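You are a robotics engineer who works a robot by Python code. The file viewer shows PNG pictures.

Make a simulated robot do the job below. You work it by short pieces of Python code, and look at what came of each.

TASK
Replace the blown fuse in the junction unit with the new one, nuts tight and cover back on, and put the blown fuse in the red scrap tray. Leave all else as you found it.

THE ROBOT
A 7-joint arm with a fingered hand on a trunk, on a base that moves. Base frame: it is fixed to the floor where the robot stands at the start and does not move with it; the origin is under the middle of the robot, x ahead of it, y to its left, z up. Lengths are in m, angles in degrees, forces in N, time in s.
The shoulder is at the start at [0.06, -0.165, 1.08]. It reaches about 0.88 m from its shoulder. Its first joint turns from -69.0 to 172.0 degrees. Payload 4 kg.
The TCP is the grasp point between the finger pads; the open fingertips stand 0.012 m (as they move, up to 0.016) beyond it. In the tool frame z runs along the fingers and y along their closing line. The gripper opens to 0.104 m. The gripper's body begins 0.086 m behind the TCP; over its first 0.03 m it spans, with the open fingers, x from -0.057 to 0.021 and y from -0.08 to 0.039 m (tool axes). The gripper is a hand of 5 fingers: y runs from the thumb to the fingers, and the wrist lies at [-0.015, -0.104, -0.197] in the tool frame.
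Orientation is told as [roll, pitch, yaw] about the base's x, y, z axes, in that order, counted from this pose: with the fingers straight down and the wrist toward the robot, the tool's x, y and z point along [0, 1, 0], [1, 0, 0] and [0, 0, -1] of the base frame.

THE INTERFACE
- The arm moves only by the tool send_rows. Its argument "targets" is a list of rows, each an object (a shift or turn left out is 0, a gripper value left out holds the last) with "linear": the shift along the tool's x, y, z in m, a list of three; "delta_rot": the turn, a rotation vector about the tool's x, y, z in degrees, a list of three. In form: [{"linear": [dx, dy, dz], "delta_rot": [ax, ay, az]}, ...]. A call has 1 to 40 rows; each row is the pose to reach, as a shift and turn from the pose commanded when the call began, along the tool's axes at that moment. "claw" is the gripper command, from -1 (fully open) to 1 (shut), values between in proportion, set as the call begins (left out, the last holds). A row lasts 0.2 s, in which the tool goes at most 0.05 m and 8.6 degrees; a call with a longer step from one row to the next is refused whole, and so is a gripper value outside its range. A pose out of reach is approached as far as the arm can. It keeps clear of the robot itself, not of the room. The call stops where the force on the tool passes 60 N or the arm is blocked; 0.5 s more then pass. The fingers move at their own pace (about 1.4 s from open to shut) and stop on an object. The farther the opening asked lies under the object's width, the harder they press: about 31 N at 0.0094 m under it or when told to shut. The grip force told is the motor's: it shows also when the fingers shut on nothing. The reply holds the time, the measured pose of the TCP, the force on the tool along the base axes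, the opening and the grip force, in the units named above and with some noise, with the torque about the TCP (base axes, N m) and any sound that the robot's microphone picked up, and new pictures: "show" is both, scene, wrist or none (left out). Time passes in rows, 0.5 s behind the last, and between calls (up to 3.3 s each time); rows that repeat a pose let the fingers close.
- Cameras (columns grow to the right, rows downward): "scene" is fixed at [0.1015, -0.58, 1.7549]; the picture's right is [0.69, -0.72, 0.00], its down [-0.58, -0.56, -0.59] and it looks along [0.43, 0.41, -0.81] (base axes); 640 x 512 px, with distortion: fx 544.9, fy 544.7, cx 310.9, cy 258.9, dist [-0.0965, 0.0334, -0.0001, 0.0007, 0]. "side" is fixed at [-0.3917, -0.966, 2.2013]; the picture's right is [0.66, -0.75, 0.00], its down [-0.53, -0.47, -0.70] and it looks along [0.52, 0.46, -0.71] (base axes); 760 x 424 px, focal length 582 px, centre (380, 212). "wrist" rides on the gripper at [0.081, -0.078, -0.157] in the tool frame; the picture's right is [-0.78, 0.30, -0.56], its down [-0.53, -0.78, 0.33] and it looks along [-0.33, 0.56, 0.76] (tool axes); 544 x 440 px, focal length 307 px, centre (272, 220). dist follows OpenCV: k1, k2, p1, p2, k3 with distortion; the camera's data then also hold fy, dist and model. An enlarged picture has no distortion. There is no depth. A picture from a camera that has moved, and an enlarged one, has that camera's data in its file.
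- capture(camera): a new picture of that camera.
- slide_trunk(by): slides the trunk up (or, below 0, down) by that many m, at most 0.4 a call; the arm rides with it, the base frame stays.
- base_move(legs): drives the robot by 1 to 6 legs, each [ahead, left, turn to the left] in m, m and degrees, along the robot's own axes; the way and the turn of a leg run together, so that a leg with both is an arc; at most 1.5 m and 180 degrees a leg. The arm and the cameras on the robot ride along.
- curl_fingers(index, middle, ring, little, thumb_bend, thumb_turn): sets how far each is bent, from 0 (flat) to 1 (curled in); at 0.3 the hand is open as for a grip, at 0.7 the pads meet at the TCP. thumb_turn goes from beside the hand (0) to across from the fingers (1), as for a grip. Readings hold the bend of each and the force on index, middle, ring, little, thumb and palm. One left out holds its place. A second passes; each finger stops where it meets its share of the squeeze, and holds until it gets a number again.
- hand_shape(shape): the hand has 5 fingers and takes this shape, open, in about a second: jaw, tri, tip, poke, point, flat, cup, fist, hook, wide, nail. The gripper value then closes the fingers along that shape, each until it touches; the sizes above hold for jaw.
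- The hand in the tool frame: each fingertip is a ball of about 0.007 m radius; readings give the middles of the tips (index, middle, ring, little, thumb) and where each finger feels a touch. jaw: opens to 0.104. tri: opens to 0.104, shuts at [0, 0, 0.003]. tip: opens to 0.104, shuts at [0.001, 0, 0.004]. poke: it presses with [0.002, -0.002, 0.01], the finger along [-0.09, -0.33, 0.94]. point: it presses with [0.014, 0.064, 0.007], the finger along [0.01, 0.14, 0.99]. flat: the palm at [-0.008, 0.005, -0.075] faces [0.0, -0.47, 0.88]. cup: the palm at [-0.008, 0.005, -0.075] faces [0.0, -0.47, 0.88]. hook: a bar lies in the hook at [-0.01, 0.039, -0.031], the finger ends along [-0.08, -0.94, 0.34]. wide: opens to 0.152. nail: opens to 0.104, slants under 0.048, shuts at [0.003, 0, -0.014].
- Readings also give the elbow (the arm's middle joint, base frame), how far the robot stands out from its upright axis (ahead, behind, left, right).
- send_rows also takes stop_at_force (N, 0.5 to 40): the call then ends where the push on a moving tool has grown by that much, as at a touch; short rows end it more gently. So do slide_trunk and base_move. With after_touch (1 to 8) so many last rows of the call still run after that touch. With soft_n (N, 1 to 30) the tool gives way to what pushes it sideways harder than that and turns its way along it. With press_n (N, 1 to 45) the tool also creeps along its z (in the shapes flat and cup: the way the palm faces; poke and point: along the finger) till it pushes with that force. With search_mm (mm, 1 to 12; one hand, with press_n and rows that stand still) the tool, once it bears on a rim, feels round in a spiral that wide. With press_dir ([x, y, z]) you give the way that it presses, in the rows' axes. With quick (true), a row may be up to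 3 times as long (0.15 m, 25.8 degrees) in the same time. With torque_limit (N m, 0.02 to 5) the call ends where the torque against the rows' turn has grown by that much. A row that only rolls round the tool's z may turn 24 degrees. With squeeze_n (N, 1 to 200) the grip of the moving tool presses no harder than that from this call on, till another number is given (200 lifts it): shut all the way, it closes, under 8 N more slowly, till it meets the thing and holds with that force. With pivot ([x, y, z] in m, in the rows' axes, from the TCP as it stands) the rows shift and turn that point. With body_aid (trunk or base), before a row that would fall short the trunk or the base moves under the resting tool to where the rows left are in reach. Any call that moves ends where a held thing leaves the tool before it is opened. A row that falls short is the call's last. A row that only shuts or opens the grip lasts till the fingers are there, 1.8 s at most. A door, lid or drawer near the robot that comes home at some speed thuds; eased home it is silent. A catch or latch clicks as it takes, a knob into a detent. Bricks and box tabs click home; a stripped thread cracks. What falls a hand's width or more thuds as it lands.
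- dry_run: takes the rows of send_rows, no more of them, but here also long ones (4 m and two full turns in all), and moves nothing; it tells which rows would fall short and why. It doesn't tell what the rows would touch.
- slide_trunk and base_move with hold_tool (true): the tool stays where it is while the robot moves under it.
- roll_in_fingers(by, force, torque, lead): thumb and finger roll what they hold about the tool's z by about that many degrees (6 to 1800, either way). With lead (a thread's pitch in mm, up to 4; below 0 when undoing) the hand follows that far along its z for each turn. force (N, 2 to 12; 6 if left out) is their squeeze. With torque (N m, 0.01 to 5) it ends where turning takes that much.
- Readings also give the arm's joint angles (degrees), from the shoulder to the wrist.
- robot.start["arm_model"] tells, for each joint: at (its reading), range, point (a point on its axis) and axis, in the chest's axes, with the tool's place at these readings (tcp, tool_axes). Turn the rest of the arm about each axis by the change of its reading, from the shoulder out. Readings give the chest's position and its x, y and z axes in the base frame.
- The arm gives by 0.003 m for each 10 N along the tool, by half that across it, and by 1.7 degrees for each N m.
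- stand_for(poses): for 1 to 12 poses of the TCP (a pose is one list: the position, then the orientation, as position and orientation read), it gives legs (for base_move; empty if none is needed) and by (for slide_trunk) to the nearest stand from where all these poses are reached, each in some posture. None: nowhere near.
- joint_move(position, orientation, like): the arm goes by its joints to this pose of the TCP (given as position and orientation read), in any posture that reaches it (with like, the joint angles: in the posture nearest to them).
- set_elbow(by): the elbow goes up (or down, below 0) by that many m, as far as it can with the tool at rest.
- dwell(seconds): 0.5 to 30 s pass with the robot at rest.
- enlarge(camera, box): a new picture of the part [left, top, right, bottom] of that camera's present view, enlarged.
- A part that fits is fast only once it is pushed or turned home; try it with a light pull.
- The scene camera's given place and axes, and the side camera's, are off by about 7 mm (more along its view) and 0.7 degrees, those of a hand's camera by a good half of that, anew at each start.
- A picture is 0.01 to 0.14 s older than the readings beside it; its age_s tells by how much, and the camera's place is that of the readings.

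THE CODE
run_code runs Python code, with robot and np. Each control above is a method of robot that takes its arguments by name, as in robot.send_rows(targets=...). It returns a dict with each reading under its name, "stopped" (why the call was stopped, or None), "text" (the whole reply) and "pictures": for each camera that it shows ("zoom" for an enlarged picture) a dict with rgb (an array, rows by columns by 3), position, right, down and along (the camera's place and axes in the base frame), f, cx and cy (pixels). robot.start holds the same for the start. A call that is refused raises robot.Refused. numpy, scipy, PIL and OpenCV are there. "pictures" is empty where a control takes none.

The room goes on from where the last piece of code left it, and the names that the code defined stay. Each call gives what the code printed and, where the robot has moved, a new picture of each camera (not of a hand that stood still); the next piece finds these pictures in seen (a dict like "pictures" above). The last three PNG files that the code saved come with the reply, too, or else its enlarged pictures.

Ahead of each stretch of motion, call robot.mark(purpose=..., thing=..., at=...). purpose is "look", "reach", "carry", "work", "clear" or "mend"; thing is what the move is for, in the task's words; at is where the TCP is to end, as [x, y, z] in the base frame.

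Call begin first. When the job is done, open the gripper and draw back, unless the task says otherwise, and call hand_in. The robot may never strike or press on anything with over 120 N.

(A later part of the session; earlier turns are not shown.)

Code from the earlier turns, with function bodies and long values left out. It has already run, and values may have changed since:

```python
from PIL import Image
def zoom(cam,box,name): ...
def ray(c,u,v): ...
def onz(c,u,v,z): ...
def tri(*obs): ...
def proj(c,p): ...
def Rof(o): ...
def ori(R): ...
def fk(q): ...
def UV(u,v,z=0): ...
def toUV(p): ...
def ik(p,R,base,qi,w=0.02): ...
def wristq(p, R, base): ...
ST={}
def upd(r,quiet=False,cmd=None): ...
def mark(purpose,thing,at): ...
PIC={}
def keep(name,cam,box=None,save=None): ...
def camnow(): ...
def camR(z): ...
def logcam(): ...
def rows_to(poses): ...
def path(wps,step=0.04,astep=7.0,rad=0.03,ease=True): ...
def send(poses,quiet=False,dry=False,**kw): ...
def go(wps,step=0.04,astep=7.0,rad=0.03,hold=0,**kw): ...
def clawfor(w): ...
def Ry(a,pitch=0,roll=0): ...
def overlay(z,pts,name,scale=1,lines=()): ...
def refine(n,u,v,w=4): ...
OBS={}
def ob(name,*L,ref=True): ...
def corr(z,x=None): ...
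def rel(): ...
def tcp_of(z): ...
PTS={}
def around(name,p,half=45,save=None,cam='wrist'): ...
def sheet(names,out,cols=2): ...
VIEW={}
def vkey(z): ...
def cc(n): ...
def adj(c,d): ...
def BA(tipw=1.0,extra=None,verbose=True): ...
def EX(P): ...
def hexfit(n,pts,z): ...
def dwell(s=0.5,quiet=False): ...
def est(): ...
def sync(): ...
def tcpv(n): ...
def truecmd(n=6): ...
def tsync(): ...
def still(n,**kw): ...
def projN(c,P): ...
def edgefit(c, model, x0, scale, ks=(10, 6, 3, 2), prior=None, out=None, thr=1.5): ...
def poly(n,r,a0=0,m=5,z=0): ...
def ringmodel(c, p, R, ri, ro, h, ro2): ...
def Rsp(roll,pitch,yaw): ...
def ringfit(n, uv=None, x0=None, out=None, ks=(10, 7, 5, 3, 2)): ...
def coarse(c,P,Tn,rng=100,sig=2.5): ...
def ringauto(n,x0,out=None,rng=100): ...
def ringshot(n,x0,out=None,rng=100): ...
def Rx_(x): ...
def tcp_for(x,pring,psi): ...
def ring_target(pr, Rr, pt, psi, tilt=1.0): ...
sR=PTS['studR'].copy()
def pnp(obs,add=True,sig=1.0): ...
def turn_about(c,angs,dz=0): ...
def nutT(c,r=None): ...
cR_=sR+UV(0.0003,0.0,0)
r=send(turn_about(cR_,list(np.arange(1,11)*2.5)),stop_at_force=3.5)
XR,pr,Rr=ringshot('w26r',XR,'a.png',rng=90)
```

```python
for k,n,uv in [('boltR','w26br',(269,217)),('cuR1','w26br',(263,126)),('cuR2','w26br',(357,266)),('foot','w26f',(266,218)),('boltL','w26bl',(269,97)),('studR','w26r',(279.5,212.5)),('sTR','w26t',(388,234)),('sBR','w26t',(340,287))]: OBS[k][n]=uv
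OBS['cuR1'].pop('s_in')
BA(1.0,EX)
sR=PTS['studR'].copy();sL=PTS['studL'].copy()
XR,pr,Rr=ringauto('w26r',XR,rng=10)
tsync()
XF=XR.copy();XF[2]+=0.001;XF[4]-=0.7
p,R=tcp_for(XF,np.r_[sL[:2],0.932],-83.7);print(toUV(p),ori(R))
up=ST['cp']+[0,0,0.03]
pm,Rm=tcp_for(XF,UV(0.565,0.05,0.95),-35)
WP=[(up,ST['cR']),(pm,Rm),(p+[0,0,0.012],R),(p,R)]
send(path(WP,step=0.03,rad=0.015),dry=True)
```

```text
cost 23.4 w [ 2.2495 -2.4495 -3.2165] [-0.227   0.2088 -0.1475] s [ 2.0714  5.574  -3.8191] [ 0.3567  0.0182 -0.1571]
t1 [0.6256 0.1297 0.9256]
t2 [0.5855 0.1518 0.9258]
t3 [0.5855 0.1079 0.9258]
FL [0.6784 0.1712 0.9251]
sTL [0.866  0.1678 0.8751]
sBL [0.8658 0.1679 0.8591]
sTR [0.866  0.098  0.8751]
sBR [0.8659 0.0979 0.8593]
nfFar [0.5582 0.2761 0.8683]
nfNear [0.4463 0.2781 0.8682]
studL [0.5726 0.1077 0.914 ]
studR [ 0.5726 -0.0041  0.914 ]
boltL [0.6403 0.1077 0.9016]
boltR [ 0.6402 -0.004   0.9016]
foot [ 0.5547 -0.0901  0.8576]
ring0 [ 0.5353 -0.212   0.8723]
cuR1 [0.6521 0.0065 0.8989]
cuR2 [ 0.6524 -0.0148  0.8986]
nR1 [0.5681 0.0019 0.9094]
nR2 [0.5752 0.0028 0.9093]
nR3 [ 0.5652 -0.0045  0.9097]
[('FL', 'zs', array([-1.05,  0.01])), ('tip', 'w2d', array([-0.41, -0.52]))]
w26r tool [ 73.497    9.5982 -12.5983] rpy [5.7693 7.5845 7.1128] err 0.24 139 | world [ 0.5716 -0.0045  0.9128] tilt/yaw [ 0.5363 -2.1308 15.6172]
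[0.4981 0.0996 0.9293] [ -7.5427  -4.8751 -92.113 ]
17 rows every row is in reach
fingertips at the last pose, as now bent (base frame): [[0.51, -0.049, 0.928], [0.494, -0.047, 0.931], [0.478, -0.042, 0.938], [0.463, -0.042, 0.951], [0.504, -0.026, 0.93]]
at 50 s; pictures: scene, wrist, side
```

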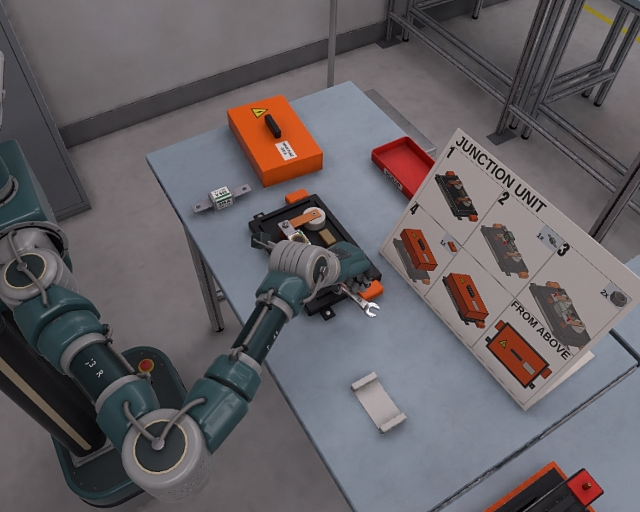

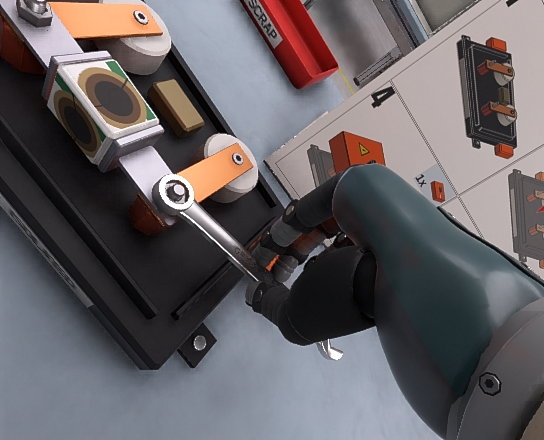

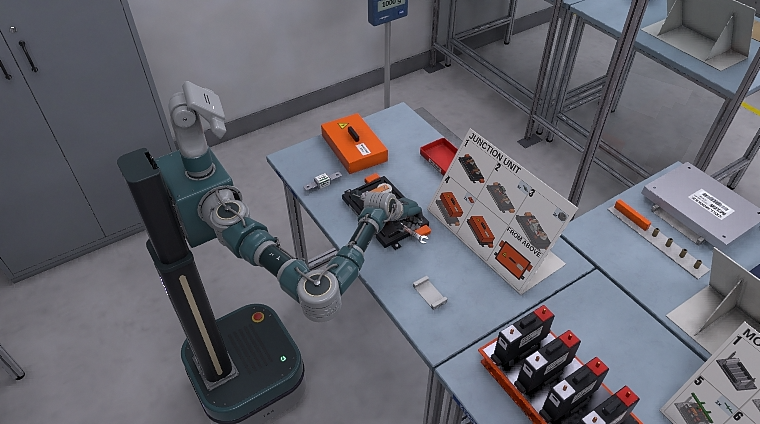

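```python
mark('carry','spanner onto the left nut',p)
p0=ST['cp'].copy();out=(p0-sR)*[1,1,0];out/=np.linalg.norm(out)
r=send([(p0+out*0.0008+[0,0,dz],ST['cR']) for dz in (0.002,0.006,0.012,0.02,0.028)])
XR,pr,Rr=ringshot('w27r',XR,'a.png',rng=90)
print(r['fingertips'])
```

```text
t 51.0 p [ 0.5497 -0.2328  0.9351] uv [ 0.5919 -0.0774  0.9351] o [-5.6, -4.3, 7.0] F [0.7, -0.3, -0.3] T [0.02, -0.03, -0.01] w 0.0049 ff 30.2 stop None
    finger forces: [18.3, 7.3, 3.1, 0.0, 28.0, 0.1] | touch: [[0.0069, 0.0058, 0.0042], [-0.0097, 0.005, 0.0035], [-0.028, 0.0014, 0.006], -, [-0.0005, -0.0085, 0.0025]] | joint angles: [94.8, 79.8, -87.1, 112.9, 79.5, -57.3, 12.8] | joints allow a turn about the tool's z of: [150.0, -180.0]
w27r tool [ 74.0844   8.8686 -10.0102] rpy [3.7314 6.4555 6.3802] err 0.27 156 | world [ 0.5698 -0.0042  0.939 ] tilt/yaw [-1.2113 -1.3921 16.3902]
[[0.0058, 0.0098, 0.0031], [-0.0103, 0.0095, 0.0033], [-0.0268, 0.0038, -0.0006], [-0.0432, 0.0075, -0.012], [0.0009, -0.0114, 0.0034]]
at 51 s; pictures: scene, wrist, side, a.png
```

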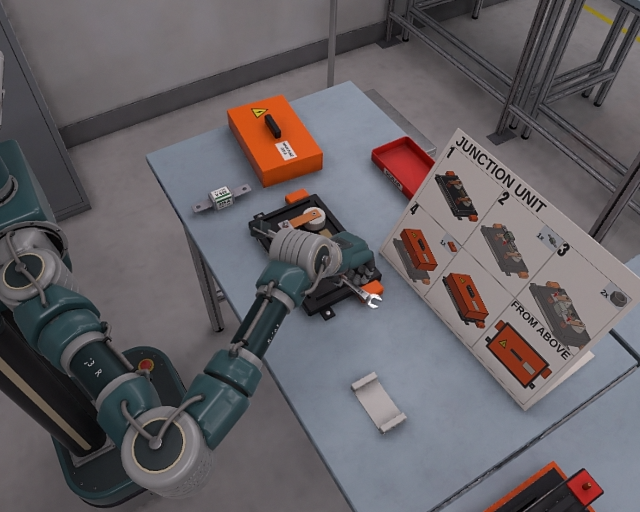

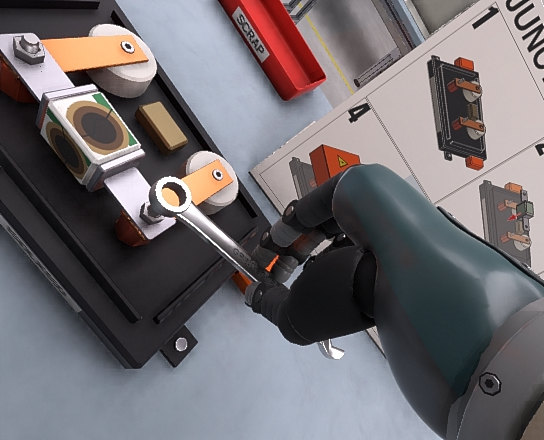

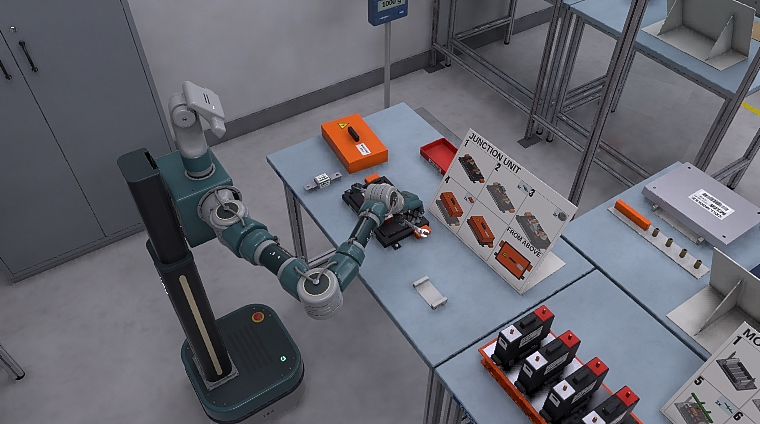

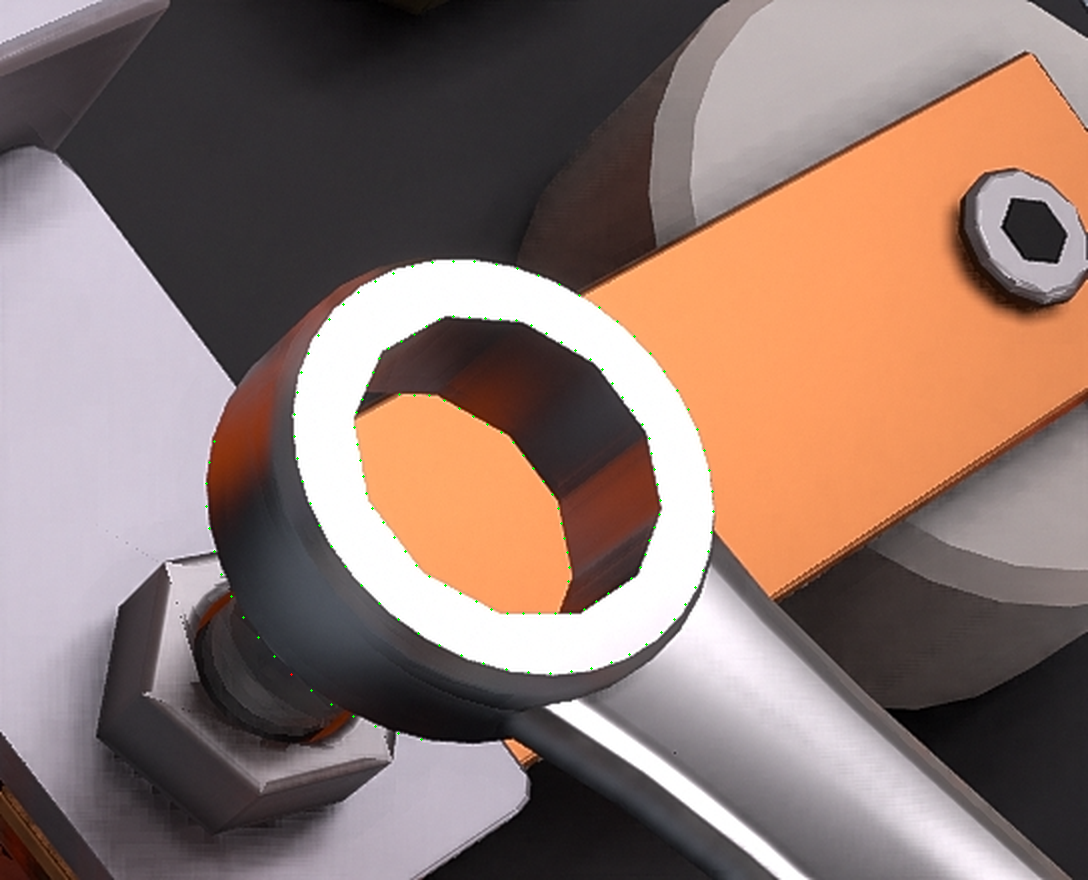

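```python
p,R=tcp_for(XR,np.r_[sL[:2],0.930],-84.0)
pm,Rm=tcp_for(XR,UV(0.565,0.05,0.95),-35)
r=go([(pm,Rm),(p+[0,0,0.014],R),(p,R)],step=0.03,rad=0.015,hold=1)
keep('w28','wrist')
XR,pr,Rr=ringshot('w28r',XR,'a.png',rng=90)
def marks(tag,ks,out='b.png'):
    for k in ks: around(tag+k,PTS[k],46)
    sheet([tag+k for k in ks],out)
    for k in ks: print(k,proj(cc(tag+k),PTS[k]))
marks('w28',['boltL','boltR','studL','studR'])
```

```text
t 54.7 p [ 0.5028 -0.0352  0.931 ] uv [0.4939 0.1004 0.931 ] o [-7.1, -2.4, -92.7] F [1.0, -0.3, -0.9] T [0.02, -0.02, 0.01] w 0.0052 ff 30.9 stop None
    finger forces: [19.8, 6.2, 3.3, 0.0, 29.3, 0.0] | touch: [[0.0057, 0.0059, 0.0029], [-0.0113, 0.0034, 0.0042], [-0.0305, 0.0023, 0.0059], -, [0.0009, -0.0088, 0.0032]] | joint angles: [118.2, 27.7, -113.4, 114.7, 99.1, -110.8, 153.7] | joints allow a turn about the tool's z of: [50.0, -310.0]
w28r tool [ 73.6471   9.301  -10.8383] rpy [3.3332 6.9589 6.9569] err 0.28 155 | world [0.5688 0.1058 0.9344] tilt/yaw [  0.0644  -0.247  -84.0436]
boltL [273.7852 221.579 ]
boltR [270.8513 220.5967]
studL [273.6175 218.8558]
studR [273.6644 221.5773]
at 55 s; pictures: scene, wrist, side, a.png, b.png
```

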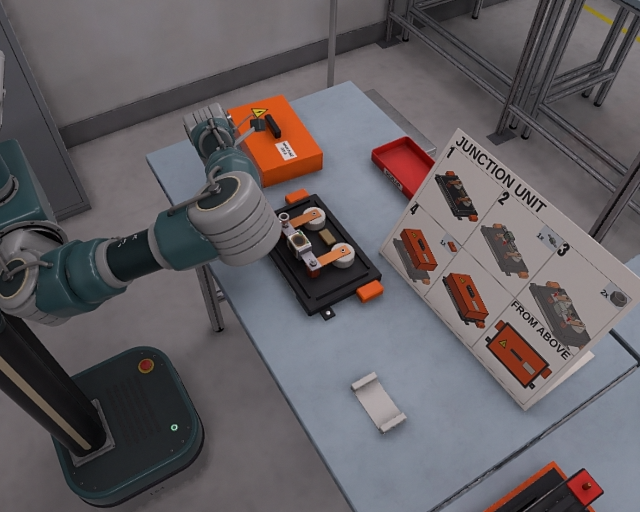

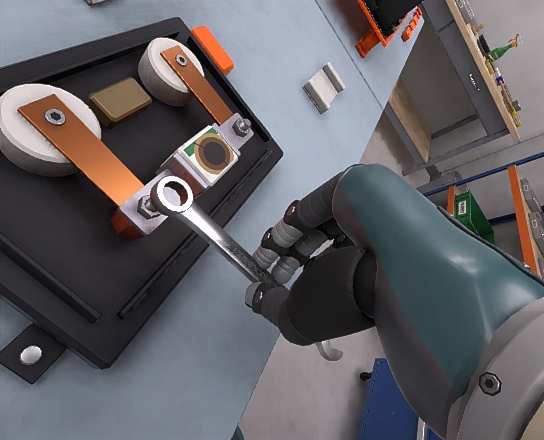

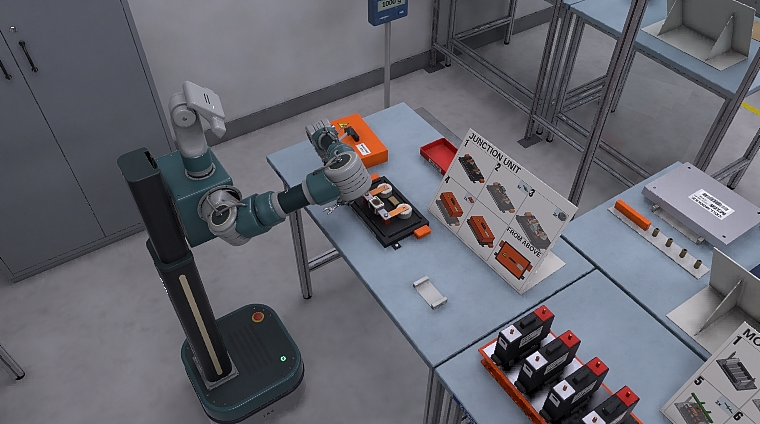

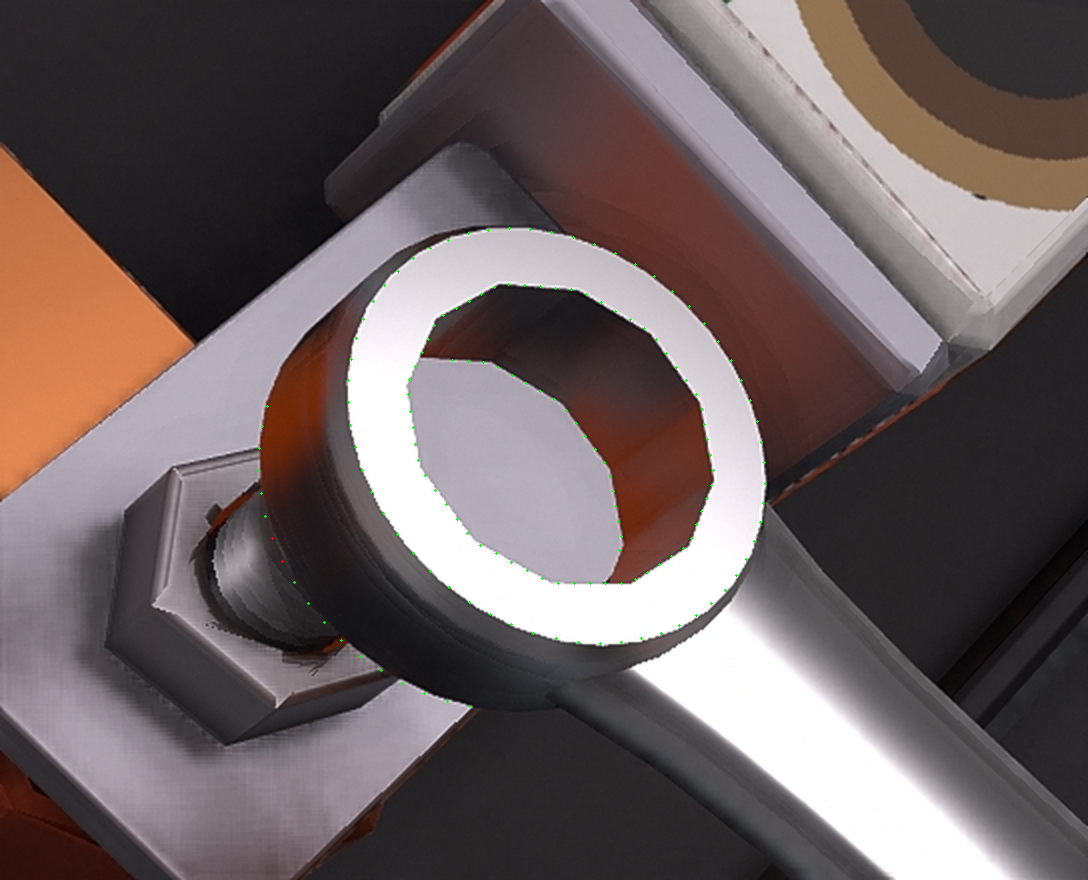

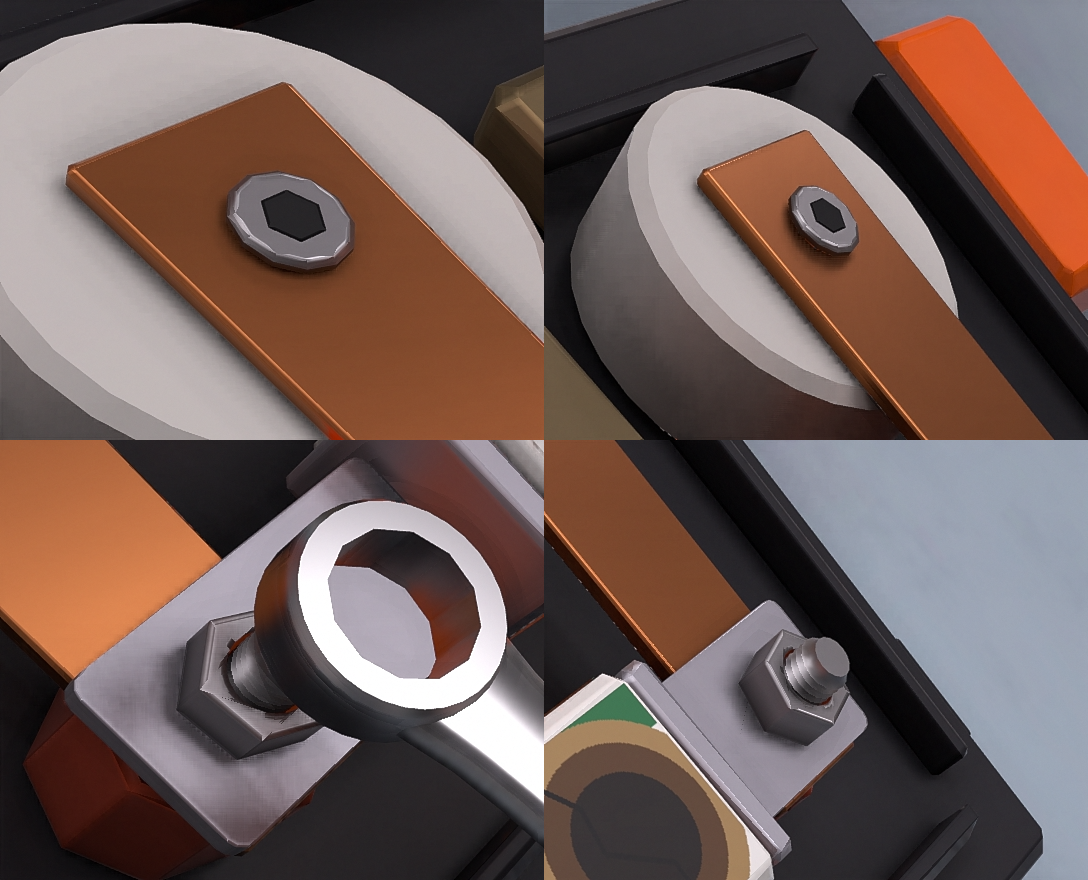

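```python
for k,n,uv in [('boltL','w28boltL',(293,215)),('boltR','w28boltR',(284,215)),('cuR1','w28boltR',(163,171)),('cuR2','w28boltR',(263,131)),('studR','w28studR',(288,217))]: OBS[k][n]=uv
ob('nL0',('w11L',330,176),('w28studL',210,179),ref=False);ob('nL1',('w11L',248,180),('w28studL',201,247),ref=False);ob('nL2',('w11L',205,242),('w28studL',262,297),ref=False)
BA(1.0,EX)
print(VIEW[vkey(PIC['w28'])])
sR=PTS['studR'].copy();sL=PTS['studL'].copy()
XR,pr,Rr=ringauto('w28r',XR,rng=10)
N=np.array([toUV(PTS[k]) for k in ('nL0','nL1','nL2')]);print('nut centre',N[0]+N[2]-N[1], np.degrees(np.arctan2(*(N[2]-N[0])[1::-1]))-150)
```

```text
cost 27.8 w [ 2.3515 -2.4074 -3.3807] [-0.2668  0.171  -0.2088] s [ 1.4032  4.5224 -3.3194] [ 0.2979  0.0351 -0.1467]
t1 [0.6252 0.1296 0.9256]
t2 [0.5852 0.1517 0.9259]
t3 [0.5851 0.1078 0.9258]
FL [0.678  0.1711 0.9251]
sTL [0.8655 0.1678 0.8749]
sBL [0.8653 0.1678 0.8589]
sTR [0.8655 0.0979 0.8749]
sBR [0.8654 0.0979 0.8591]
nfFar [0.5578 0.2759 0.8682]
nfNear [0.446  0.2779 0.8682]
studL [0.5721 0.1074 0.9144]
studR [ 0.5721 -0.0042  0.9145]
boltL [0.6399 0.1076 0.9017]
boltR [ 0.6399 -0.0042  0.9017]
foot [ 0.5542 -0.0901  0.8582]
ring0 [ 0.5347 -0.212   0.8731]
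cuR1 [0.6513 0.0064 0.8994]
cuR2 [ 0.6517 -0.0148  0.8991]
nR1 [0.5676 0.0018 0.9099]
nR2 [0.5747 0.0027 0.9098]
nR3 [ 0.5647 -0.0046  0.9102]
nL0 [0.5793 0.1082 0.9087]
nL1 [0.5751 0.114  0.9087]
nL2 [0.5677 0.1132 0.9089]
[('FL', 'zs', array([-1.02, -0.01])), ('tip', 'w2d', array([-0.23, -0.53])), ('tip', 'w2d', array([-0.43, -0.62]))]
[ 0.0002  0.0005 -0.0007  0.0013 -0.0003  0.0011]
w28r tool [ 73.614    9.0215 -10.8978] rpy [3.4036 6.9337 6.9696] err 0.29 155 | world [0.5689 0.1068 0.9336] tilt/yaw [  0.2095  -0.2252 -83.9924]
nut centre [0.572  0.1074 0.9089] 6.306914082410998
at 55 s; pictures: none, as the robot has not moved
```

```python
p,R=ring_target(pr,Rr,np.r_[sL[:2],0.9215],-83.7,0.5)
p1=p+[0,0,0.007]
r=send([((ST['cp']+p1)/2,R),(p1,R),((p1+p)/2,R),(p,R),(p,R)])
keep('w29','wrist')
XR,pr,Rr=ringshot('w29r',XR,'a.png',rng=40)
marks('w29',['boltL','boltR','studL','studR'])
```

```text
t 55.8 p [ 0.5078 -0.0382  0.9211] uv [0.4995 0.0989 0.9211] o [-7.1, -2.5, -92.1] F [-0.6, -0.6, -0.7] T [0.01, 0.03, 0.0] w 0.0052 ff 31.4 stop None
    finger forces: [19.5, 6.1, 3.6, 0.0, 29.4, 0.0] | touch: [[0.0062, 0.0059, 0.0027], [-0.0098, 0.0041, 0.0049], [-0.031, 0.0007, 0.0061], -, [-0.0001, -0.0077, 0.0031]] | joint angles: [122.4, 24.8, -120.6, 114.3, 100.6, -103.7, 152.5] | joints allow a turn about the tool's z of: [50.0, -310.0]
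w29r tool [73.3789 10.3984 -9.2806] rpy [2.9291 5.7737 8.1232] err 0.31 153 | world [0.5724 0.1062 0.9208] tilt/yaw [ -0.3897   0.915  -84.6875]
boltL [269.1807 220.6667]
boltR [273.9592 218.3162]
studL [273.2689 219.6725]
studR [274.5261 219.37  ]
at 56 s; pictures: scene, wrist, side, a.png, b.png
```

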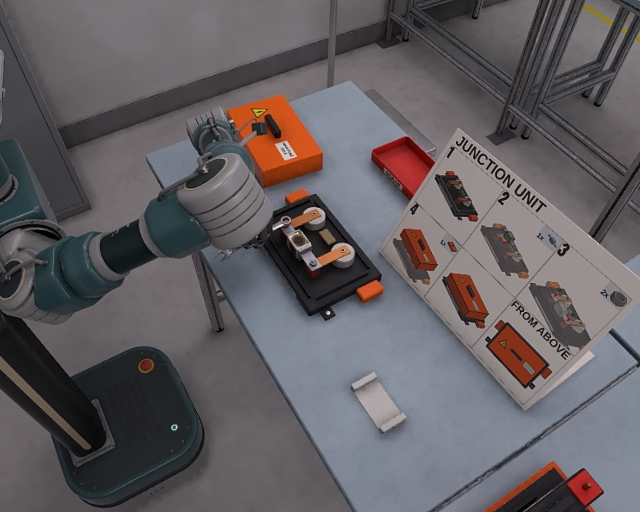

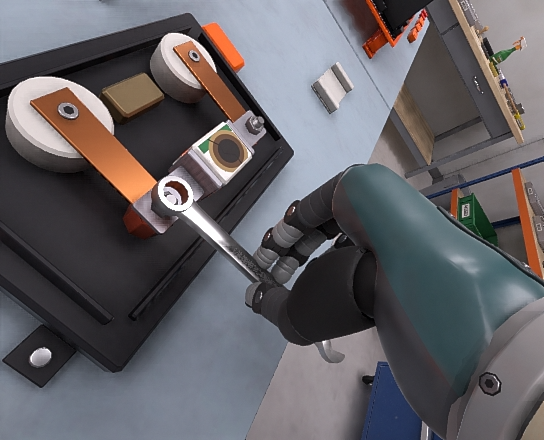

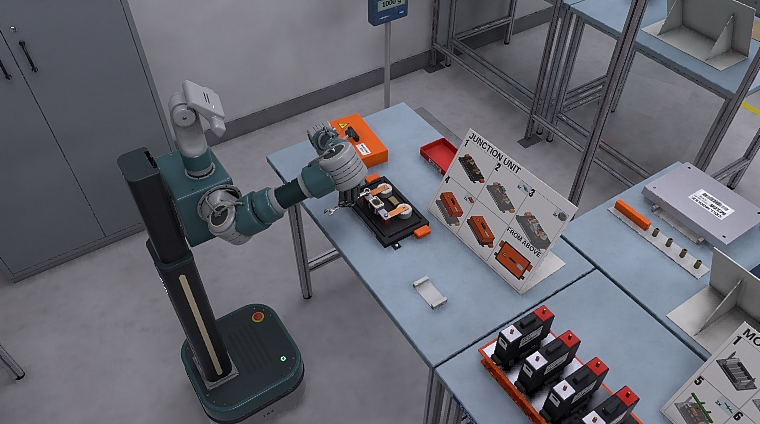

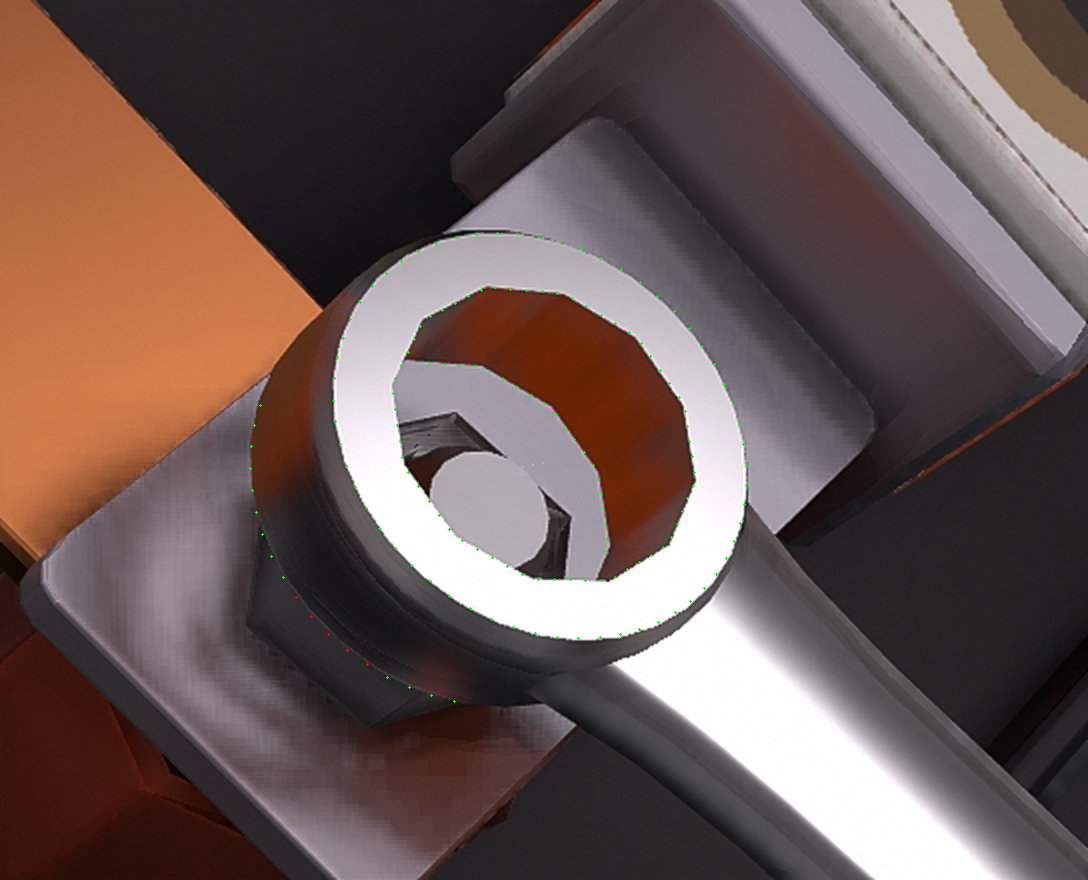

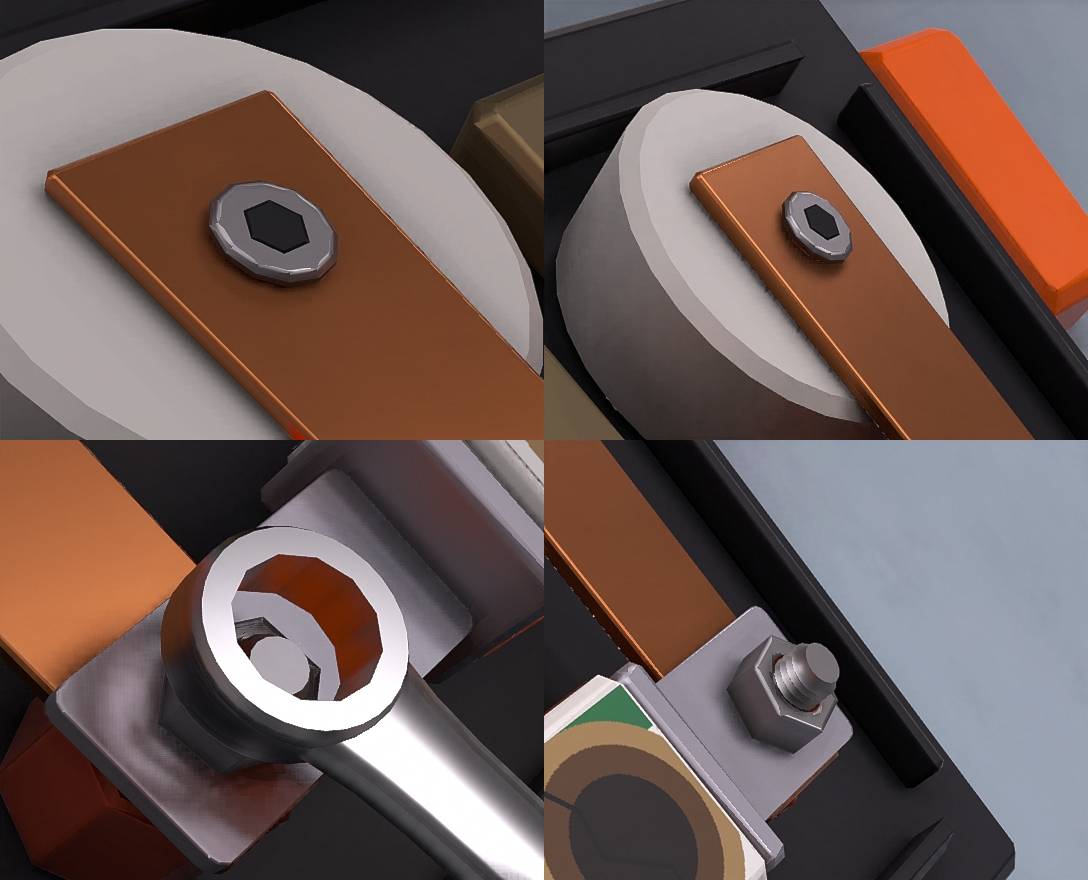

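```python
pnp([('boltL','w29boltL',(276,225)),('boltR','w29boltR',(276,221)),('studL','w29studL',(280,225)),('studR','w29studR',(278,222)),('cuR1','w29boltR',(155,175)),('cuR2','w29boltR',(259,136))])
XR,pr,Rr=ringauto('w29r',XR,rng=10)
p,R=ring_target(pr,Rr,np.r_[sL[:2],0.9112],-83.9,0.0)
p1=np.r_[p[:2],ST['cp'][2]-0.001]
r=send([(p1,R)]+[(p1+(p-p1)*t,R) for t in (0.2,0.4,0.6,0.8,1.0)],stop_at_force=2.5)
keep('w30','wrist')
XR,pr,Rr=ringshot('w30r',XR,'a.png',rng=60)
```

```text
pnp [ 0.6492 -0.0776 -0.235 ] [-0.0227 -0.0078 -0.0116] res [-0.1  0.7  2.1  0.9 -0.5 -1.1  0.4  0.5  0.3 -0.6 -4.1 -0.5]
w29r tool [73.38   10.3935 -9.288 ] rpy [2.924  5.7671 8.1693] err 0.3 153 | world [0.573  0.1063 0.9206] tilt/yaw [ -0.4211   0.9071 -84.7456]
t 57.4 p [ 0.5052 -0.0374  0.911 ] uv [0.4968 0.099  0.911 ] o [-7.1, -2.4, -91.6] F [-2.1, 0.5, 0.5] T [0.04, 0.01, -0.02] w 0.0046 ff 30.7 stop None
    finger forces: [19.4, 6.4, 3.2, 0.0, 28.9, 0.0] | touch: [[0.0058, 0.0066, 0.0029], [-0.0094, 0.0039, 0.0037], [-0.0324, 0.0021, 0.006], -, [-0.0003, -0.0083, 0.003]] | joint angles: [121.3, 24.8, -121.1, 114.8, 99.4, -103.0, 152.9] | joints allow a turn about the tool's z of: [40.0, -310.0]
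w30r tool [ 73.3808   8.978  -11.0585] rpy [3.5209 6.6962 7.1199] err 0.24 137 | world [0.5721 0.1057 0.9129] tilt/yaw [  0.3348  -0.0143 -83.209 ]
at 57 s; pictures: scene, wrist, side, a.png
```

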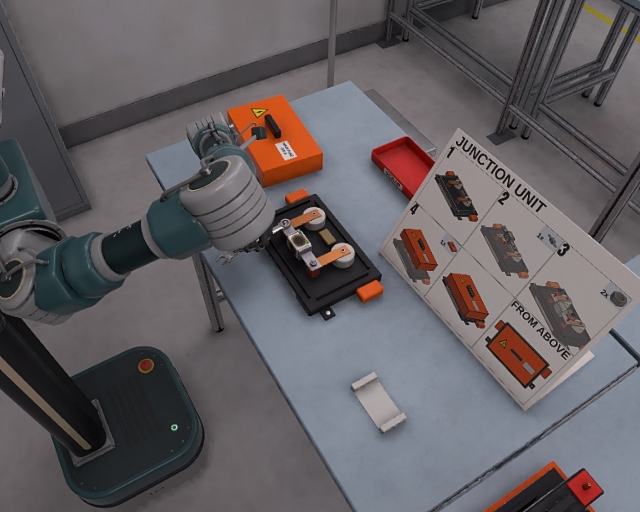

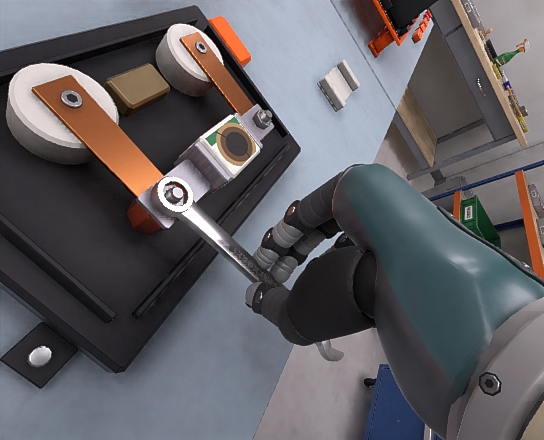

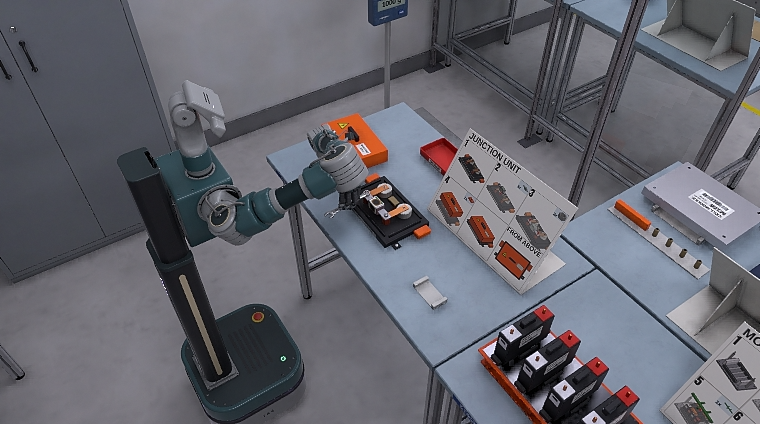

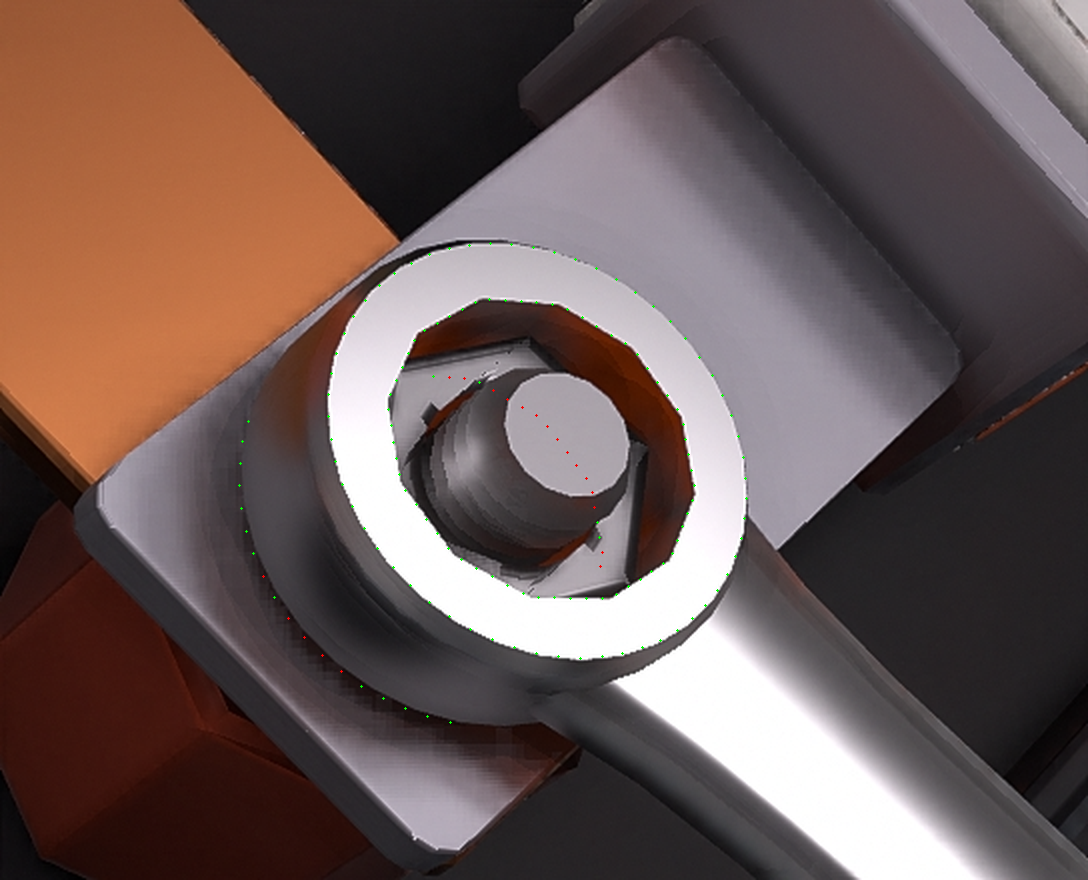

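```python
mark('work','left nut',turn_about(sL,[33])[0][0])
r=send(turn_about(sL,list(np.arange(1,15)*1.0)),stop_at_force=2.5)
print('nut torque',nutT(sL),r['fingertips'])
XR,pr,Rr=ringshot('w31r',XR,'a.png',rng=60)
```

```text
t 60.1 p [ 0.5045 -0.0493  0.9105] uv [0.4993 0.0873 0.9105] o [-7.2, -2.5, -81.7] F [1.4, -0.5, -0.8] T [0.01, 0.0, 0.0] w 0.0046 ff 31.2 stop stopped in row 11: the force on the tool changed by as much as was asked; the commanded pose now lies on the row's line, as far along as the tool got
    finger forces: [19.7, 5.9, 2.8, 0.0, 27.9, 0.0] | touch: [[0.0069, 0.0061, 0.0042], [-0.0101, 0.0042, 0.004], [-0.0291, 0.0016, 0.0067], -, [-0.0005, -0.0076, 0.0029]] | joint angles: [122.4, 28.0, -121.5, 119.5, 92.9, -101.2, 145.4] | joints allow a turn about the tool's z of: [50.0, -300.0] | stopped in row 11: the force on the tool changed by as much as was asked; the commanded pose now lies on the row's line, as far along as the tool got
nut torque [ 0.008  -0.0659  0.0376] [[0.0055, 0.0092, 0.0042], [-0.0103, 0.0094, 0.0039], [-0.0282, 0.0022, -0.0006], [-0.0432, 0.0075, -0.012], [-0.0002, -0.0119, 0.0037]]
w31r tool [ 73.6762  10.2778 -10.8503] rpy [4.3971 6.1542 8.6169] err 0.14 141 | world [0.5713 0.109  0.9126] tilt/yaw [  0.9838   0.6064 -74.6372]
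at 60 s; pictures: scene, wrist, side, a.png
```

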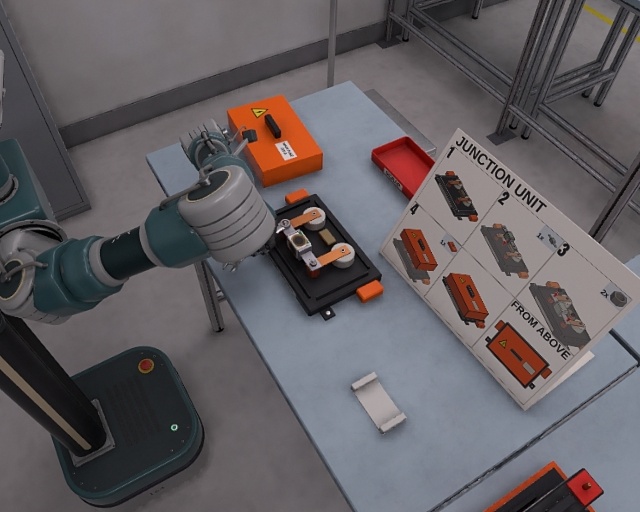

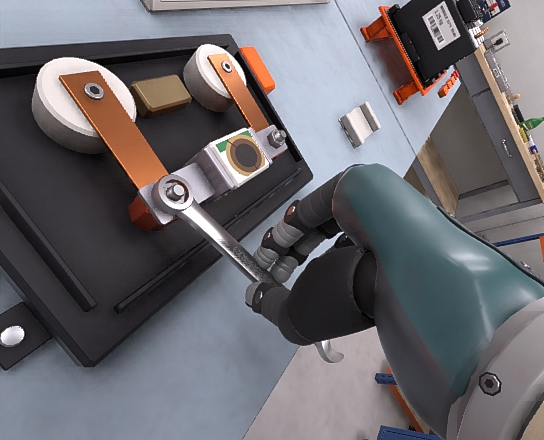

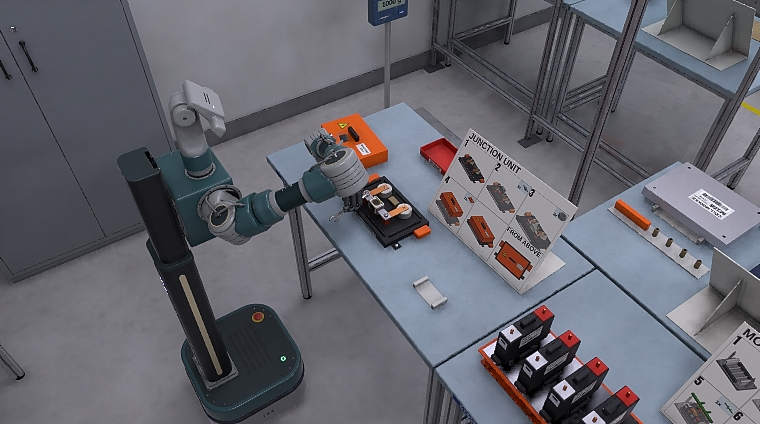

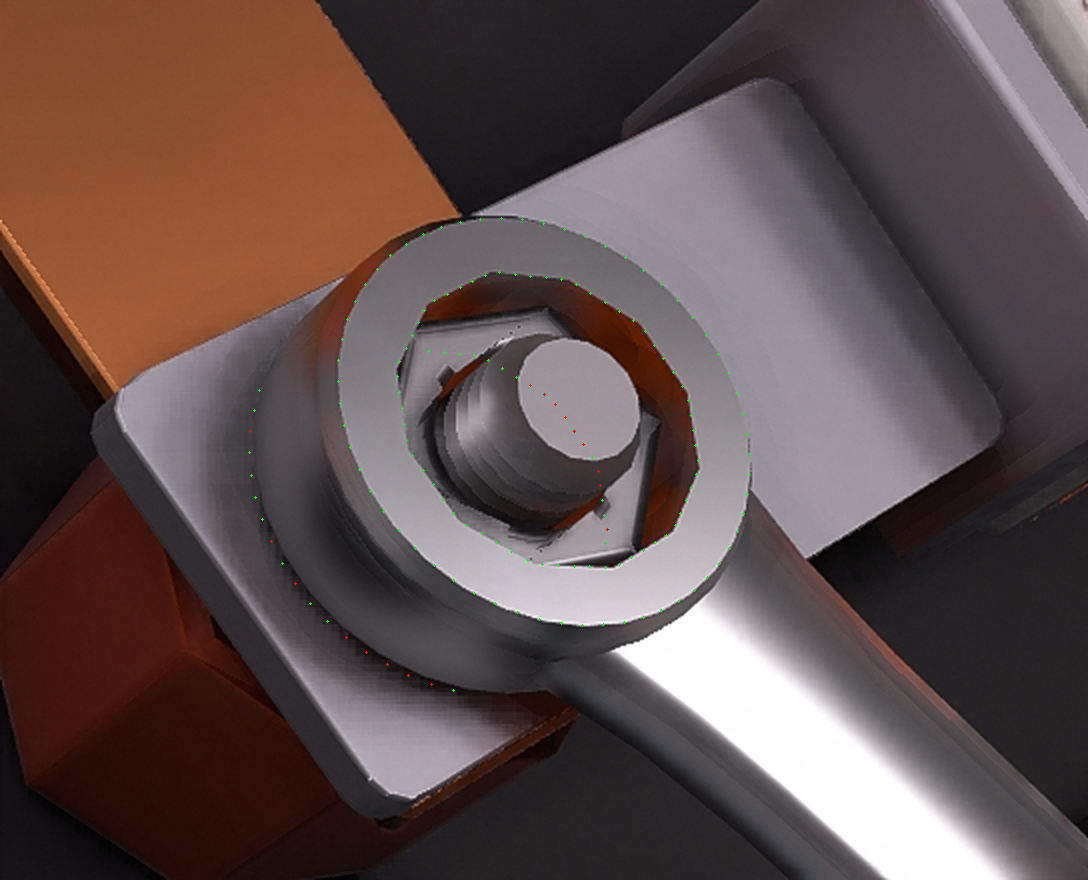

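```python
tsync()
r=send(turn_about(sL,list(np.arange(1,11)*2.0)),stop_at_force=4)
print('nut torque',nutT(sL),r['fingertips'])
XR,pr,Rr=ringshot('w32r',XR,'a.png',rng=60)
```

```text
t 62.5 p [ 0.5097 -0.0747  0.9105] uv [0.5111 0.0642 0.9105] o [-7.3, -2.3, -61.6] F [0.9, -0.1, -0.9] T [0.0, -0.02, -0.06] w 0.0046 ff 31.3 stop None
    finger forces: [20.0, 5.5, 3.2, 0.0, 27.9, 0.0] | touch: [[0.0056, 0.0062, 0.004], [-0.0105, 0.004, 0.003], [-0.0276, 0.0007, 0.0062], -, [-0.0005, -0.0081, 0.002]] | joint angles: [124.5, 36.3, -123.6, 126.8, 78.9, -95.1, 127.6] | joints allow a turn about the tool's z of: [70.0, -280.0]
nut torque [ 0.0224 -0.0868 -0.0302] [[0.0053, 0.0098, 0.0037], [-0.0103, 0.0094, 0.0039], [-0.0282, 0.0022, -0.0006], [-0.0432, 0.0075, -0.012], [-0.0002, -0.0119, 0.0037]]
w32r tool [ 73.5226  10.6462 -11.7636] rpy [4.5325 6.7632 8.8441] err 0.22 140 | world [0.5718 0.1069 0.912 ] tilt/yaw [  1.1936   0.1119 -54.7132]
at 63 s; pictures: scene, wrist, side, a.png
```

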